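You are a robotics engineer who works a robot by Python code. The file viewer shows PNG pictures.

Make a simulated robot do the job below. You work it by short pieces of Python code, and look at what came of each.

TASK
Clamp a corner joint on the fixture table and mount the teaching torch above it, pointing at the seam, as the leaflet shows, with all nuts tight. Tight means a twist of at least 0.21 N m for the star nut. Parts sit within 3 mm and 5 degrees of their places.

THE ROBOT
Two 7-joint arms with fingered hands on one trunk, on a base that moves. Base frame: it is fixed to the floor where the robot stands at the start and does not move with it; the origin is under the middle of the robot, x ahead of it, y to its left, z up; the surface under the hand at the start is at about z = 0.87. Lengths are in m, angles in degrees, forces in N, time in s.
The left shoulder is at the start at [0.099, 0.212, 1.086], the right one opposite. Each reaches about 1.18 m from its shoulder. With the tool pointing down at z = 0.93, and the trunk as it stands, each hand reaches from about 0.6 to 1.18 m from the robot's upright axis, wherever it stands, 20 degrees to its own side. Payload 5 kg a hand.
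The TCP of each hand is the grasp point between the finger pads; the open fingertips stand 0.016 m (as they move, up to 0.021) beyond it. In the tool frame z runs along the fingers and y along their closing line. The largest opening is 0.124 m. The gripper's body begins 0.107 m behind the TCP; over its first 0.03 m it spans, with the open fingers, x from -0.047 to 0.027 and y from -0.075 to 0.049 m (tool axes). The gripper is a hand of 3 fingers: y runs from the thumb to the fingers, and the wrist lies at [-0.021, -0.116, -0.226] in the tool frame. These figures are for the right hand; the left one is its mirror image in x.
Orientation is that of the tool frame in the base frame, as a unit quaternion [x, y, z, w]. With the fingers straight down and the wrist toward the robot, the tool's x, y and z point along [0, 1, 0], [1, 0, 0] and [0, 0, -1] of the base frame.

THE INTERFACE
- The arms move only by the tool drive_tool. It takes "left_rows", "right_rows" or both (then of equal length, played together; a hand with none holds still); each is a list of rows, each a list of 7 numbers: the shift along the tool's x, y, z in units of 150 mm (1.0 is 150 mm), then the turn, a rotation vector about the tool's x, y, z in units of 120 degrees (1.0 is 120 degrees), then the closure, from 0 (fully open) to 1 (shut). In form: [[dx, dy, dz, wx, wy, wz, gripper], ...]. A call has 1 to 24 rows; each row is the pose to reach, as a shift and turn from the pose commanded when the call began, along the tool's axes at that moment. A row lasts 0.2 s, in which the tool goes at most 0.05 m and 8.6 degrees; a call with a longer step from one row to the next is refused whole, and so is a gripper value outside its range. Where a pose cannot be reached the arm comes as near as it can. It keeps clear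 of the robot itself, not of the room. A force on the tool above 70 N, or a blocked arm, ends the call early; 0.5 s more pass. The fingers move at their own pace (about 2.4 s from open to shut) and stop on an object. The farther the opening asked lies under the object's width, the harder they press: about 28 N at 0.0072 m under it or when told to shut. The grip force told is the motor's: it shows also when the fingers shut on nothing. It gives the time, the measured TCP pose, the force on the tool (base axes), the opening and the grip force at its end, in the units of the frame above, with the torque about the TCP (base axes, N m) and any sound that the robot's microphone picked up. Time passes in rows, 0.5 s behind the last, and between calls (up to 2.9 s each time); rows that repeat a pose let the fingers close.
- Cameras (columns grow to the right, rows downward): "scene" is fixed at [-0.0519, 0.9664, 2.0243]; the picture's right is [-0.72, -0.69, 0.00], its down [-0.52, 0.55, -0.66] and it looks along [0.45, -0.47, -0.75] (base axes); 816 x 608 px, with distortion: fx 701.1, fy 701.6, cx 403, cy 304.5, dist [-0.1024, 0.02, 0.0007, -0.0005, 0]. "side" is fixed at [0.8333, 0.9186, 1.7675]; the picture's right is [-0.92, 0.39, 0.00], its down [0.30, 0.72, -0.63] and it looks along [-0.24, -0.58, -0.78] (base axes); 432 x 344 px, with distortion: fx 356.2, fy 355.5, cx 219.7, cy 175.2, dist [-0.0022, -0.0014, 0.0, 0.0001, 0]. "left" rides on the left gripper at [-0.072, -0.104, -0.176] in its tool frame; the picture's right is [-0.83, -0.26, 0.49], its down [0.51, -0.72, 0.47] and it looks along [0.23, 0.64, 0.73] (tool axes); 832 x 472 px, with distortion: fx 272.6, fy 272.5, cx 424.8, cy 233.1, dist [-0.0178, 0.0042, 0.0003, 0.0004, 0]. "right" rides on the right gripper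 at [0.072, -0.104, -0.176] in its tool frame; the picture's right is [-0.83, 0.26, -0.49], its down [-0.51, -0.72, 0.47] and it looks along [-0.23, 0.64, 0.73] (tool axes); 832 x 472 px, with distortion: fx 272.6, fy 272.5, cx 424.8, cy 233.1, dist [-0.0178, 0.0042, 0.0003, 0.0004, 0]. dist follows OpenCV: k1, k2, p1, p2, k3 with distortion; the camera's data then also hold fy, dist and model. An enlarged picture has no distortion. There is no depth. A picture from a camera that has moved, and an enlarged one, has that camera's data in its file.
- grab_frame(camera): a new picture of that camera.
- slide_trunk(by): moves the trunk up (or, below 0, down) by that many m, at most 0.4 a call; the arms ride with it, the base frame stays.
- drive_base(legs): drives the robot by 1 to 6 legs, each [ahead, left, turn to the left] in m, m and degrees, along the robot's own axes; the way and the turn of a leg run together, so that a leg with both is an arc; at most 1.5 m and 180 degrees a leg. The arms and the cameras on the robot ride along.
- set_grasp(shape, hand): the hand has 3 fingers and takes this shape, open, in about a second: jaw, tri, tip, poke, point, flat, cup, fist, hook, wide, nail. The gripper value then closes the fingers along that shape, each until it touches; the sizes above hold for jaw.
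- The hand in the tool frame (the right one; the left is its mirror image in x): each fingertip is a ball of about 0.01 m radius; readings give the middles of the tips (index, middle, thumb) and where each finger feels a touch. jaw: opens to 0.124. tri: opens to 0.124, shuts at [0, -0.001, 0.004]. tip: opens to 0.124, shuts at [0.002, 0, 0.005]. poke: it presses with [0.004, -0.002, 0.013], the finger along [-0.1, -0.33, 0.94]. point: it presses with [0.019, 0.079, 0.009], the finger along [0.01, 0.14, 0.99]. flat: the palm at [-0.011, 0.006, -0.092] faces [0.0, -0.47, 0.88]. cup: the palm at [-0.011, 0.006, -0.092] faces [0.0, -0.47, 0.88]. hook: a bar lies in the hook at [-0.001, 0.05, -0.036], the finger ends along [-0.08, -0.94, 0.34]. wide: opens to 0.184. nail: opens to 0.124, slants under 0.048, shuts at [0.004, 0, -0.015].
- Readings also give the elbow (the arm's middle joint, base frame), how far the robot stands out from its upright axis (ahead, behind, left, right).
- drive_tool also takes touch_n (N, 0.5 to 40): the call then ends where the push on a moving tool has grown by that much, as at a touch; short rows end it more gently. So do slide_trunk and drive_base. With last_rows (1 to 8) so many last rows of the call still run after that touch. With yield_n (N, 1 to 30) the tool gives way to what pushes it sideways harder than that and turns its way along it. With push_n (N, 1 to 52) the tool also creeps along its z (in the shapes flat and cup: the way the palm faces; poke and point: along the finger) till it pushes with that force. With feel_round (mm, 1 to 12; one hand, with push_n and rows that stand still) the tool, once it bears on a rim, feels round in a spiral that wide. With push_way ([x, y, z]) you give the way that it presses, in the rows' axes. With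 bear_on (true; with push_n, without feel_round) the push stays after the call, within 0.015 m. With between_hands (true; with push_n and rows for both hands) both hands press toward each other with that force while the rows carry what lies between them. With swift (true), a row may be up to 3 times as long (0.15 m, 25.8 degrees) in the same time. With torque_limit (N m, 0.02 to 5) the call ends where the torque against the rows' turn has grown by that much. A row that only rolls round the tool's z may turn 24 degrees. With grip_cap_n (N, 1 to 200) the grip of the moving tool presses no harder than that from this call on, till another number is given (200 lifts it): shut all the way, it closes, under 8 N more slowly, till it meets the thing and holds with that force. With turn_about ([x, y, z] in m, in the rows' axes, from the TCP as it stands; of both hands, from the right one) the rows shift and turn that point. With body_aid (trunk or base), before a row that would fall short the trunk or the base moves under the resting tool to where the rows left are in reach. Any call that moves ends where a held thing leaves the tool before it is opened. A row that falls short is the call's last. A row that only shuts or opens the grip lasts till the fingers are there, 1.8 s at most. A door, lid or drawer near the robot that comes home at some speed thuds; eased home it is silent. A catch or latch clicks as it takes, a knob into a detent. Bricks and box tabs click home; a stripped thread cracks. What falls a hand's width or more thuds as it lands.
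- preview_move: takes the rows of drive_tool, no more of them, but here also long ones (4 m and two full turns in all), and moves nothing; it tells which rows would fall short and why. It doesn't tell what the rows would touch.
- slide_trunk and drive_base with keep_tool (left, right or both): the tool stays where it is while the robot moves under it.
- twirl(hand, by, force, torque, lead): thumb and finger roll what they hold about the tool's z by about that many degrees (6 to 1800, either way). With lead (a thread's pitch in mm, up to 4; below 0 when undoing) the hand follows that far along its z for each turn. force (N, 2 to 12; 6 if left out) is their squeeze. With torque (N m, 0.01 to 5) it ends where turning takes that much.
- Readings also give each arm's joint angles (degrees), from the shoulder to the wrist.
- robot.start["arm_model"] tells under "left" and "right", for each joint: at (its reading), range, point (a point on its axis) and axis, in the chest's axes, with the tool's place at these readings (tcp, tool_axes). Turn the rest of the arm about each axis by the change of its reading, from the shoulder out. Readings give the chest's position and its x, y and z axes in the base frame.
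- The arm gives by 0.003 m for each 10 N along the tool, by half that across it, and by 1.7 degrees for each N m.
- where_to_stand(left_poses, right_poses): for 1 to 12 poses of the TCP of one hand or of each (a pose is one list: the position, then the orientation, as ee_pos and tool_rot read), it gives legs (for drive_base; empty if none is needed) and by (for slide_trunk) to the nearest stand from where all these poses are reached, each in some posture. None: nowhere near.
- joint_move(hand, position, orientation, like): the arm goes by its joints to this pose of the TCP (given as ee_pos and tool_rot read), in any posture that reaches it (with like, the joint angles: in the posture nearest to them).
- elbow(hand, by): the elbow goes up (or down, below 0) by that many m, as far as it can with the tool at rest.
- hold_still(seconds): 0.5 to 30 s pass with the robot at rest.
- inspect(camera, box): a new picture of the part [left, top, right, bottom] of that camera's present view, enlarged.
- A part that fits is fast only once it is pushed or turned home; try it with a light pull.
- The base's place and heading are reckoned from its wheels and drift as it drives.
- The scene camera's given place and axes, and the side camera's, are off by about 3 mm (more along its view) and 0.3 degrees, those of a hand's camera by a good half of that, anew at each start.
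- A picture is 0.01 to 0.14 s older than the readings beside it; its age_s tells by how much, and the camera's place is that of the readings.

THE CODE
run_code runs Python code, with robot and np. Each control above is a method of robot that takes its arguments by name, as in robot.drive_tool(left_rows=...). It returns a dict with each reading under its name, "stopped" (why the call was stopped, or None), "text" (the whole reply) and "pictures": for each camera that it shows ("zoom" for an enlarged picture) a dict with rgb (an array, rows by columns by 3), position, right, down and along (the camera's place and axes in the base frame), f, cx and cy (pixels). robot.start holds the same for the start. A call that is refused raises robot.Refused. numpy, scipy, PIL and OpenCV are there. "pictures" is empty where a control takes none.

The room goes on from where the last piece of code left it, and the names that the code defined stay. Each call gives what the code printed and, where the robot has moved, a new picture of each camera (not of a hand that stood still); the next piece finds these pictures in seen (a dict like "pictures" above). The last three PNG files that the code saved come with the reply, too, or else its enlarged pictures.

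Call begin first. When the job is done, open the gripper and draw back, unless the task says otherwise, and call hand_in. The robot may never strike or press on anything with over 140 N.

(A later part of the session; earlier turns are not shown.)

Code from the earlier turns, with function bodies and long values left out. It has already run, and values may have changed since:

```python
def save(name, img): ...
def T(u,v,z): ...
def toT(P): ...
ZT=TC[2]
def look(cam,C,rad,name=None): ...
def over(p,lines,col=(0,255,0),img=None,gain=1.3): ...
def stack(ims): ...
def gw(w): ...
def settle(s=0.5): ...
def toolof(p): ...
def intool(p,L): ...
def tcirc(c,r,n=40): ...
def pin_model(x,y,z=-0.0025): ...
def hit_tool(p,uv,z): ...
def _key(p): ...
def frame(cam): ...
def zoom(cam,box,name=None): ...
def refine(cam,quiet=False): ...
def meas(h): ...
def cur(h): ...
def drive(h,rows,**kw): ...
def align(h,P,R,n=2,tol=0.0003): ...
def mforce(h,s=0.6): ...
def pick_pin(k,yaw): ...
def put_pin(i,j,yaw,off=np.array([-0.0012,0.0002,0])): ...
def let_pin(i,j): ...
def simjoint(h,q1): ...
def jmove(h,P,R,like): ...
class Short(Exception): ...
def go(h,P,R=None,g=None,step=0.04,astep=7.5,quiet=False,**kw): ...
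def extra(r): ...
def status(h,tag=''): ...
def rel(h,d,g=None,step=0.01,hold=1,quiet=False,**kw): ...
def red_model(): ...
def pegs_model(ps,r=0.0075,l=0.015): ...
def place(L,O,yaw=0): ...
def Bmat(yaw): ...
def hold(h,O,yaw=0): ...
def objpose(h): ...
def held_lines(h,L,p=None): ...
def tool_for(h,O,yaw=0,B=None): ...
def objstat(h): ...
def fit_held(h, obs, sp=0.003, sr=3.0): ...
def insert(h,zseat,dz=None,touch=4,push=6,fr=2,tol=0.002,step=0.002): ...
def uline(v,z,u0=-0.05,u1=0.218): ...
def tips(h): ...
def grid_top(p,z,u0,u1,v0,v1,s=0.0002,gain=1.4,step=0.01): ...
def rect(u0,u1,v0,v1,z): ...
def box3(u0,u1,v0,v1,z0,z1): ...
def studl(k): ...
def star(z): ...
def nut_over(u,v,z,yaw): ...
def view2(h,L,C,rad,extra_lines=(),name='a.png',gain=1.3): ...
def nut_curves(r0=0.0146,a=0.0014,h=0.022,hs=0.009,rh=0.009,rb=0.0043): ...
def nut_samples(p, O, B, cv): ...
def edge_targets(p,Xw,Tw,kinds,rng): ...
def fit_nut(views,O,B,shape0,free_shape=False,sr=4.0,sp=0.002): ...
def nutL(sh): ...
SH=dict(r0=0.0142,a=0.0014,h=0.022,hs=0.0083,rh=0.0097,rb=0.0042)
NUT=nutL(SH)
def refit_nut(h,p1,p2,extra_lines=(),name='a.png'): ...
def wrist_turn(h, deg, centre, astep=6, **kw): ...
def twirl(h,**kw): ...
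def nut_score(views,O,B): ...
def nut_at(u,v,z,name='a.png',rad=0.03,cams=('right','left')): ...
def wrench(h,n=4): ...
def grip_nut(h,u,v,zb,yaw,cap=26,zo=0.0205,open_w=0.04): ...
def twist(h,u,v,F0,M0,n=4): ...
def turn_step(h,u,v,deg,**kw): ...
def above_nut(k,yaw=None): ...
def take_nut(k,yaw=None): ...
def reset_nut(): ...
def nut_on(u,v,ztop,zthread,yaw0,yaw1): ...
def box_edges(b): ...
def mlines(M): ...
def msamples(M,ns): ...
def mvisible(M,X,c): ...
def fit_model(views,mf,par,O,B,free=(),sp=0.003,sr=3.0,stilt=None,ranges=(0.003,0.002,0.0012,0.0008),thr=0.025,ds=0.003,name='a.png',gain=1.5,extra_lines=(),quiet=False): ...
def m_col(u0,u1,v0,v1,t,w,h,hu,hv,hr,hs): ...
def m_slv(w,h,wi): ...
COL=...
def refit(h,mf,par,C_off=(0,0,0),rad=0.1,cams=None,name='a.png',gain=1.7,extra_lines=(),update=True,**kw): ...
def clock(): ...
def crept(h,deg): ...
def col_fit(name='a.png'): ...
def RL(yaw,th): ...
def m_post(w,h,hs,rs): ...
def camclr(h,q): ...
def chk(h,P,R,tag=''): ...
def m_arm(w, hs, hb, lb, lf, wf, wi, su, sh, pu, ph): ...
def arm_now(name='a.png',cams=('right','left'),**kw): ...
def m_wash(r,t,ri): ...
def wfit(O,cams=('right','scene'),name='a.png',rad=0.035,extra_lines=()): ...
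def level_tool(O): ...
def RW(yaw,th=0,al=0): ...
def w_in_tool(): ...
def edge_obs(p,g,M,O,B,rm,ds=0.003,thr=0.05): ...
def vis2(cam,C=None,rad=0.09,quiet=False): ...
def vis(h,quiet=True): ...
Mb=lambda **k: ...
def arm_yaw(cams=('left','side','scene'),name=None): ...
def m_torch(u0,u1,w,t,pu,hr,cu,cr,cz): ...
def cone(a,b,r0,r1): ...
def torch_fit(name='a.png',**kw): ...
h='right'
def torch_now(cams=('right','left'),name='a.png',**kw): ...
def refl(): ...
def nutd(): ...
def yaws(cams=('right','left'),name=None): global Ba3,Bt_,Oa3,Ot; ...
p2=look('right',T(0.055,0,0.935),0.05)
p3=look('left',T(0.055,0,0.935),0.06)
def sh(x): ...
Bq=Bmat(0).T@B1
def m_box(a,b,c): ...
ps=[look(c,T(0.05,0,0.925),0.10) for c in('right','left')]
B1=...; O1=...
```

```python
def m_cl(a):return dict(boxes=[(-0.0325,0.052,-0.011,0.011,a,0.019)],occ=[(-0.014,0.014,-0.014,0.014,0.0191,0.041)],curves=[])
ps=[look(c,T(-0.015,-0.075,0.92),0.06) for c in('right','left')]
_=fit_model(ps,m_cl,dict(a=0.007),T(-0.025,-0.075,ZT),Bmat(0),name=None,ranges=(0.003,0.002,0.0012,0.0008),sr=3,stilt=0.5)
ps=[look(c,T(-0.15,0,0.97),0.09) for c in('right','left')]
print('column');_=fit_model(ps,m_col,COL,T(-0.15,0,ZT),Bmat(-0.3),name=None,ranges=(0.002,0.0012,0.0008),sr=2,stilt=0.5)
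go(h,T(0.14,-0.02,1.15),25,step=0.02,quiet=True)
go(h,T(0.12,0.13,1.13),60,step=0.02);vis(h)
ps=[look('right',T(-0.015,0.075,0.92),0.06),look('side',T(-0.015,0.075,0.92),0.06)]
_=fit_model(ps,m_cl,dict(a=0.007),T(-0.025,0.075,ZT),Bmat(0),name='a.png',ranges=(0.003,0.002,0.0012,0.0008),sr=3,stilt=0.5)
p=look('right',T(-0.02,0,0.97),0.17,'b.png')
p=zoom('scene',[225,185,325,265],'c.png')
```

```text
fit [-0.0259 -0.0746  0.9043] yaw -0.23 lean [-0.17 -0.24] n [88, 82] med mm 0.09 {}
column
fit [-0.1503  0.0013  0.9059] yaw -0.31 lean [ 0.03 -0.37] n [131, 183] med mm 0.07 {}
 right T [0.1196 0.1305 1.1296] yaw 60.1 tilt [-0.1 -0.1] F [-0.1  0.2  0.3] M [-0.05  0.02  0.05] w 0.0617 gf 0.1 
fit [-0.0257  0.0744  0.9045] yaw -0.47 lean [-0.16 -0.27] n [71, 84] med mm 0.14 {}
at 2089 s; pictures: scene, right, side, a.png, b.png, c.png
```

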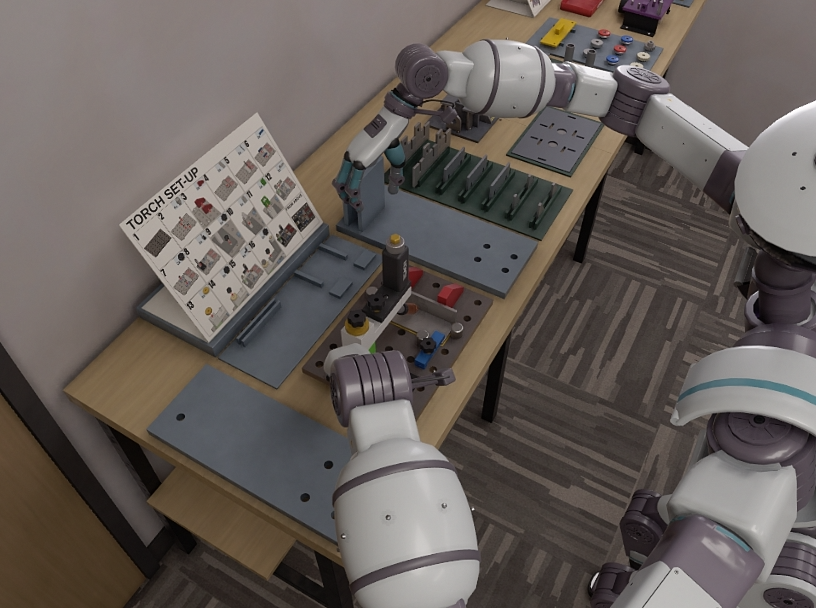

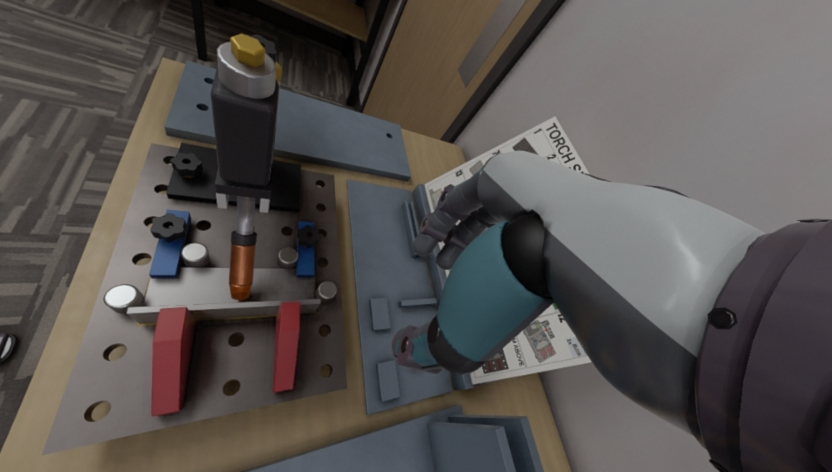

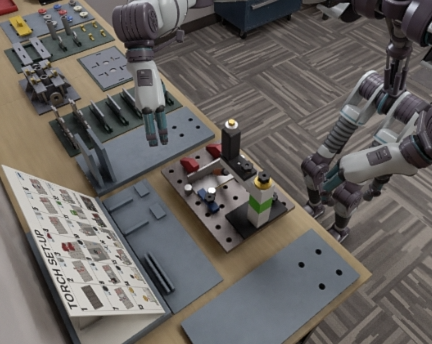

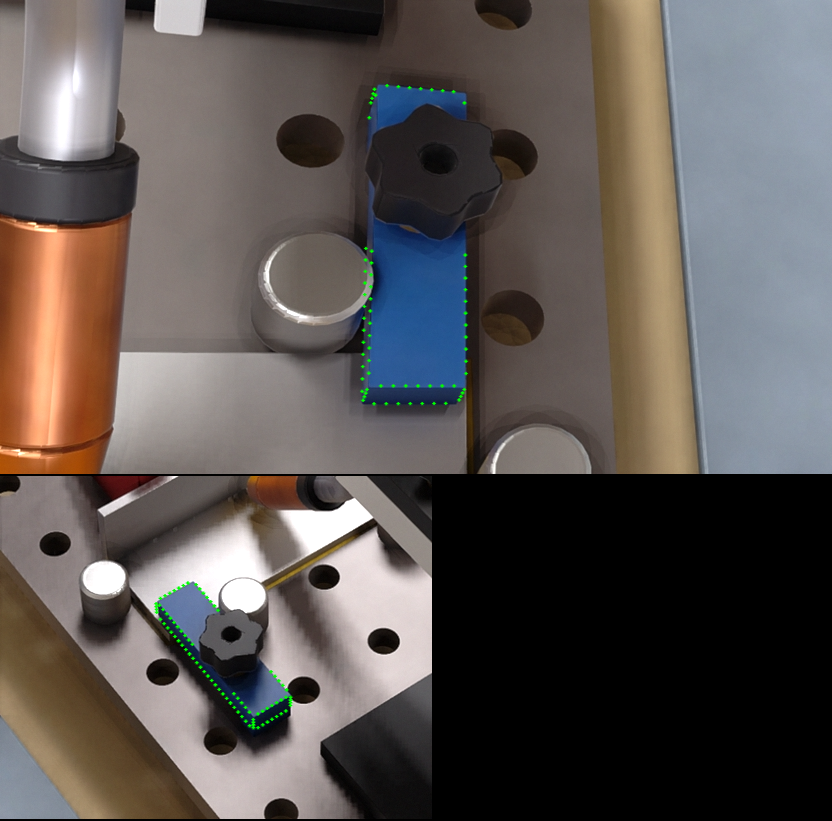

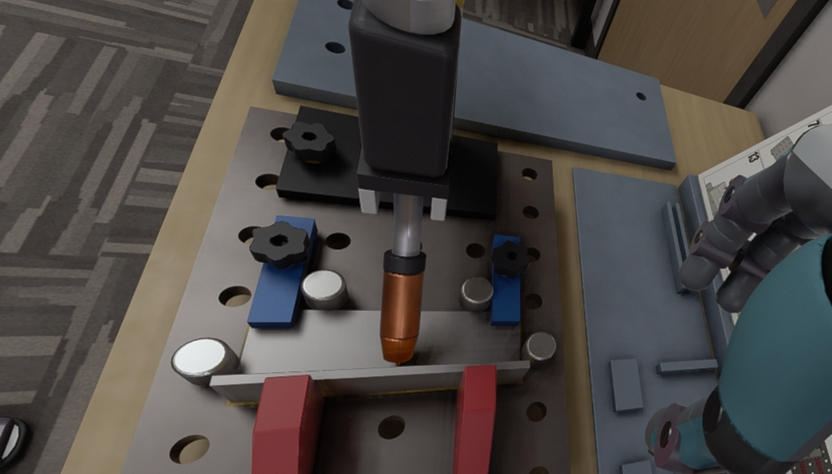

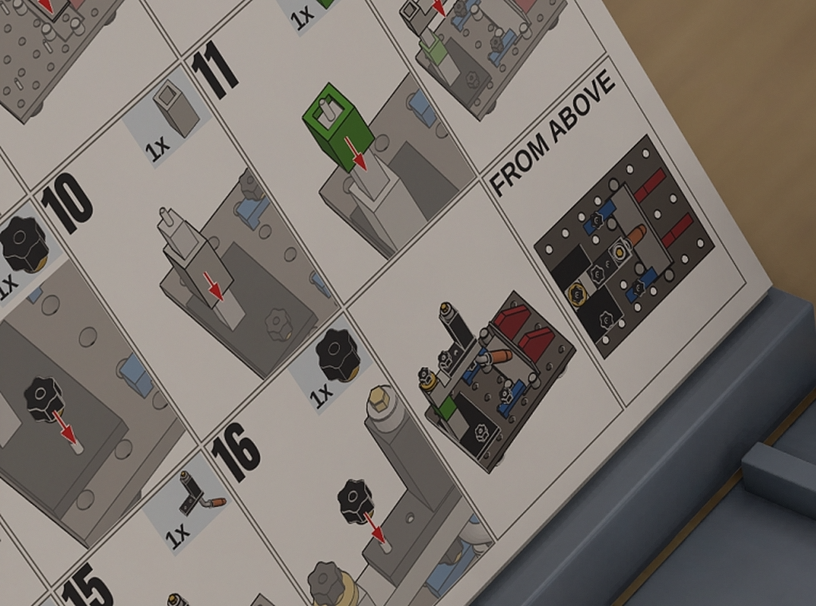

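```python
go(h,T(0.15,0.02,1.22),25,step=0.025,quiet=True)
go(h,T(0.08,-0.08,1.25),5,step=0.025,quiet=True)
yaws();settle(20);yaws(name='a.png')
go(h,T(0.25,-0.17,1.20),10,g=0.0,step=0.03)
go('left',T(-0.36,-0.17,1.18),-30,g=0.0,step=0.03)
settle(2);status('right');status('left')
p=zoom('scene',[280,210,510,400],'b.png')
```

```text
arm [-0.1499 -0.0003  1.0331] -0.10 [-0.15  1.01] torch [-0.0873 -0.0001  1.0566] 0.07 [-0.21  0.02]
   arm [-0.1499 -0.0003  1.0331] -0.10 [-0.16  1.  ] torch [-0.0873 -0.0001  1.0565] 0.06 [-0.26 -0.03]
 right T [ 0.2492 -0.1703  1.1996] yaw 9.9 tilt [-0.2  0. ] F [-0.7  0.7  0.7] M [-0.01 -0.02 -0.01] w 0.1158 gf 0.0 
 left T [-0.3605 -0.17    1.1799] yaw -30.0 tilt [0.  0.1] F [ 0.6 -0.1 -0.7] M [-0.01 -0.01 -0.01] w 0.1190 gf 0.0 
 right T [ 0.2492 -0.1703  1.1996] yaw 9.9 tilt [-0.2  0. ] F [ 0.2 -0.3 -0.6] M [0.02 0.   0.  ] w 0.1158 gf 0.0 
 left T [-0.3605 -0.17    1.1799] yaw -30.0 tilt [0.  0.1] F [-0.2  0.3 -0.4] M [-0.01  0.    0.03] w 0.1190 gf 0.1
at 2119 s; pictures: scene, right, left, side, a.png, b.png
```

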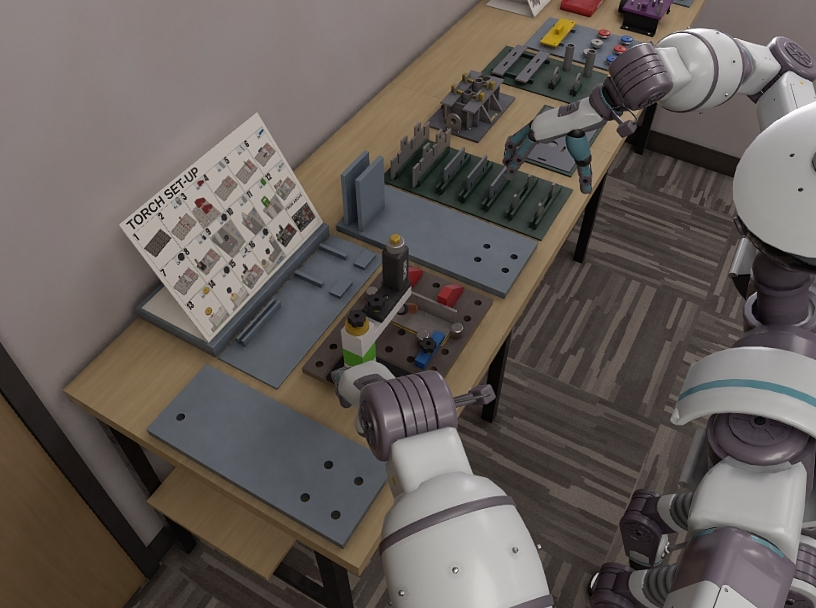

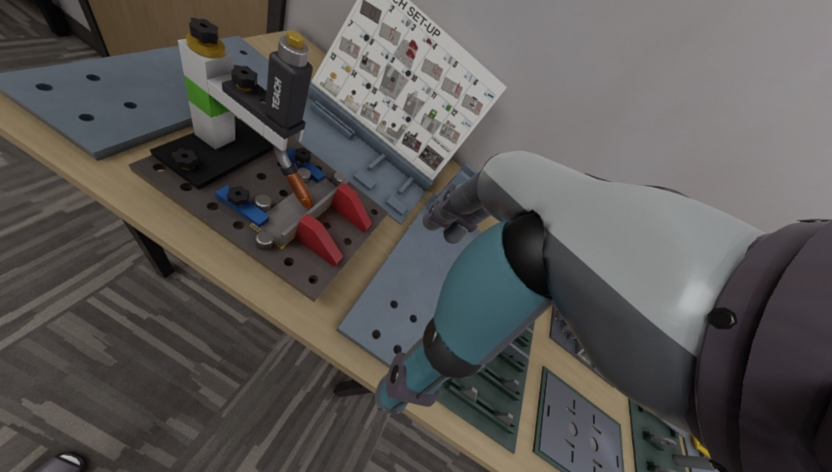

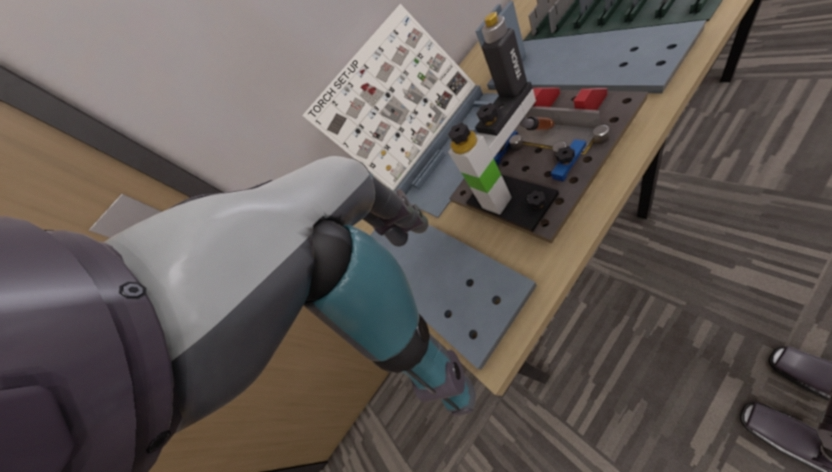

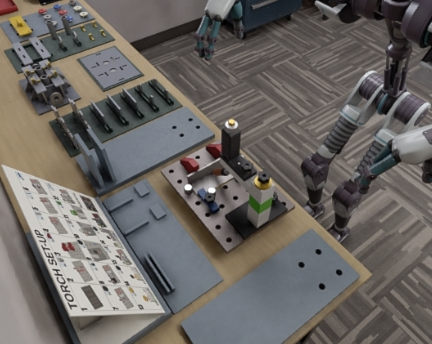

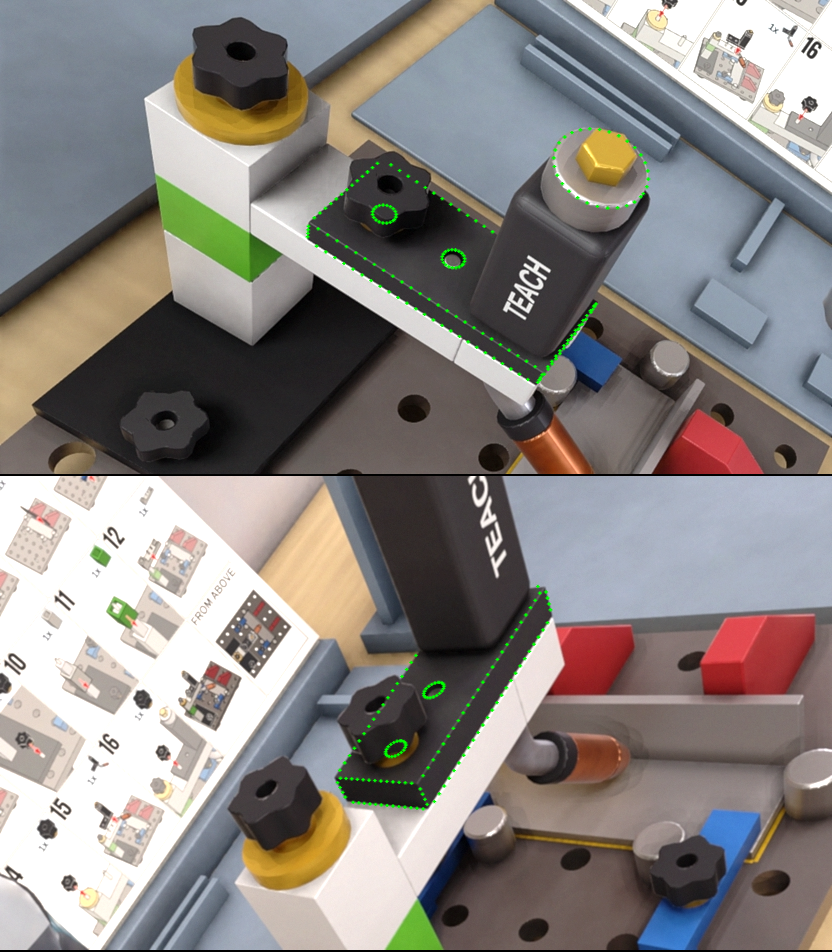

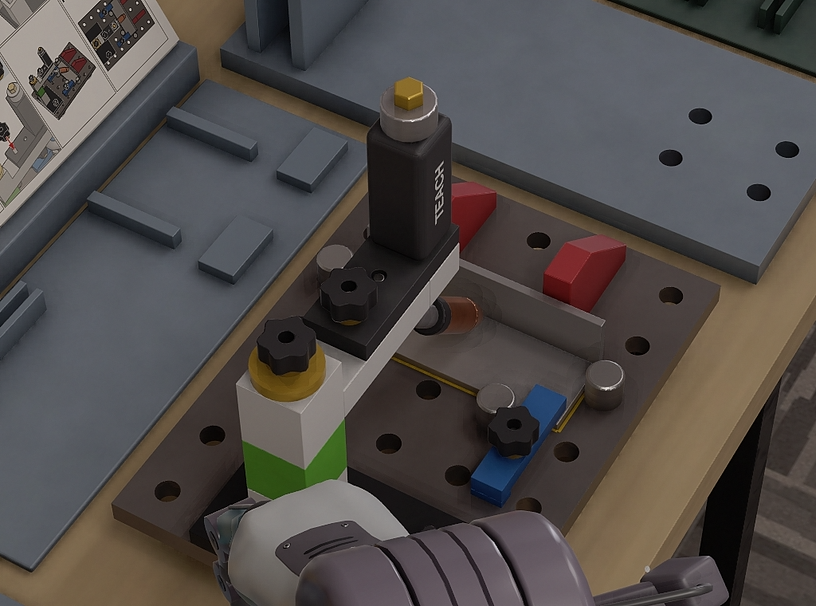

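Request:
hand_in()

```text
Handed in.
```

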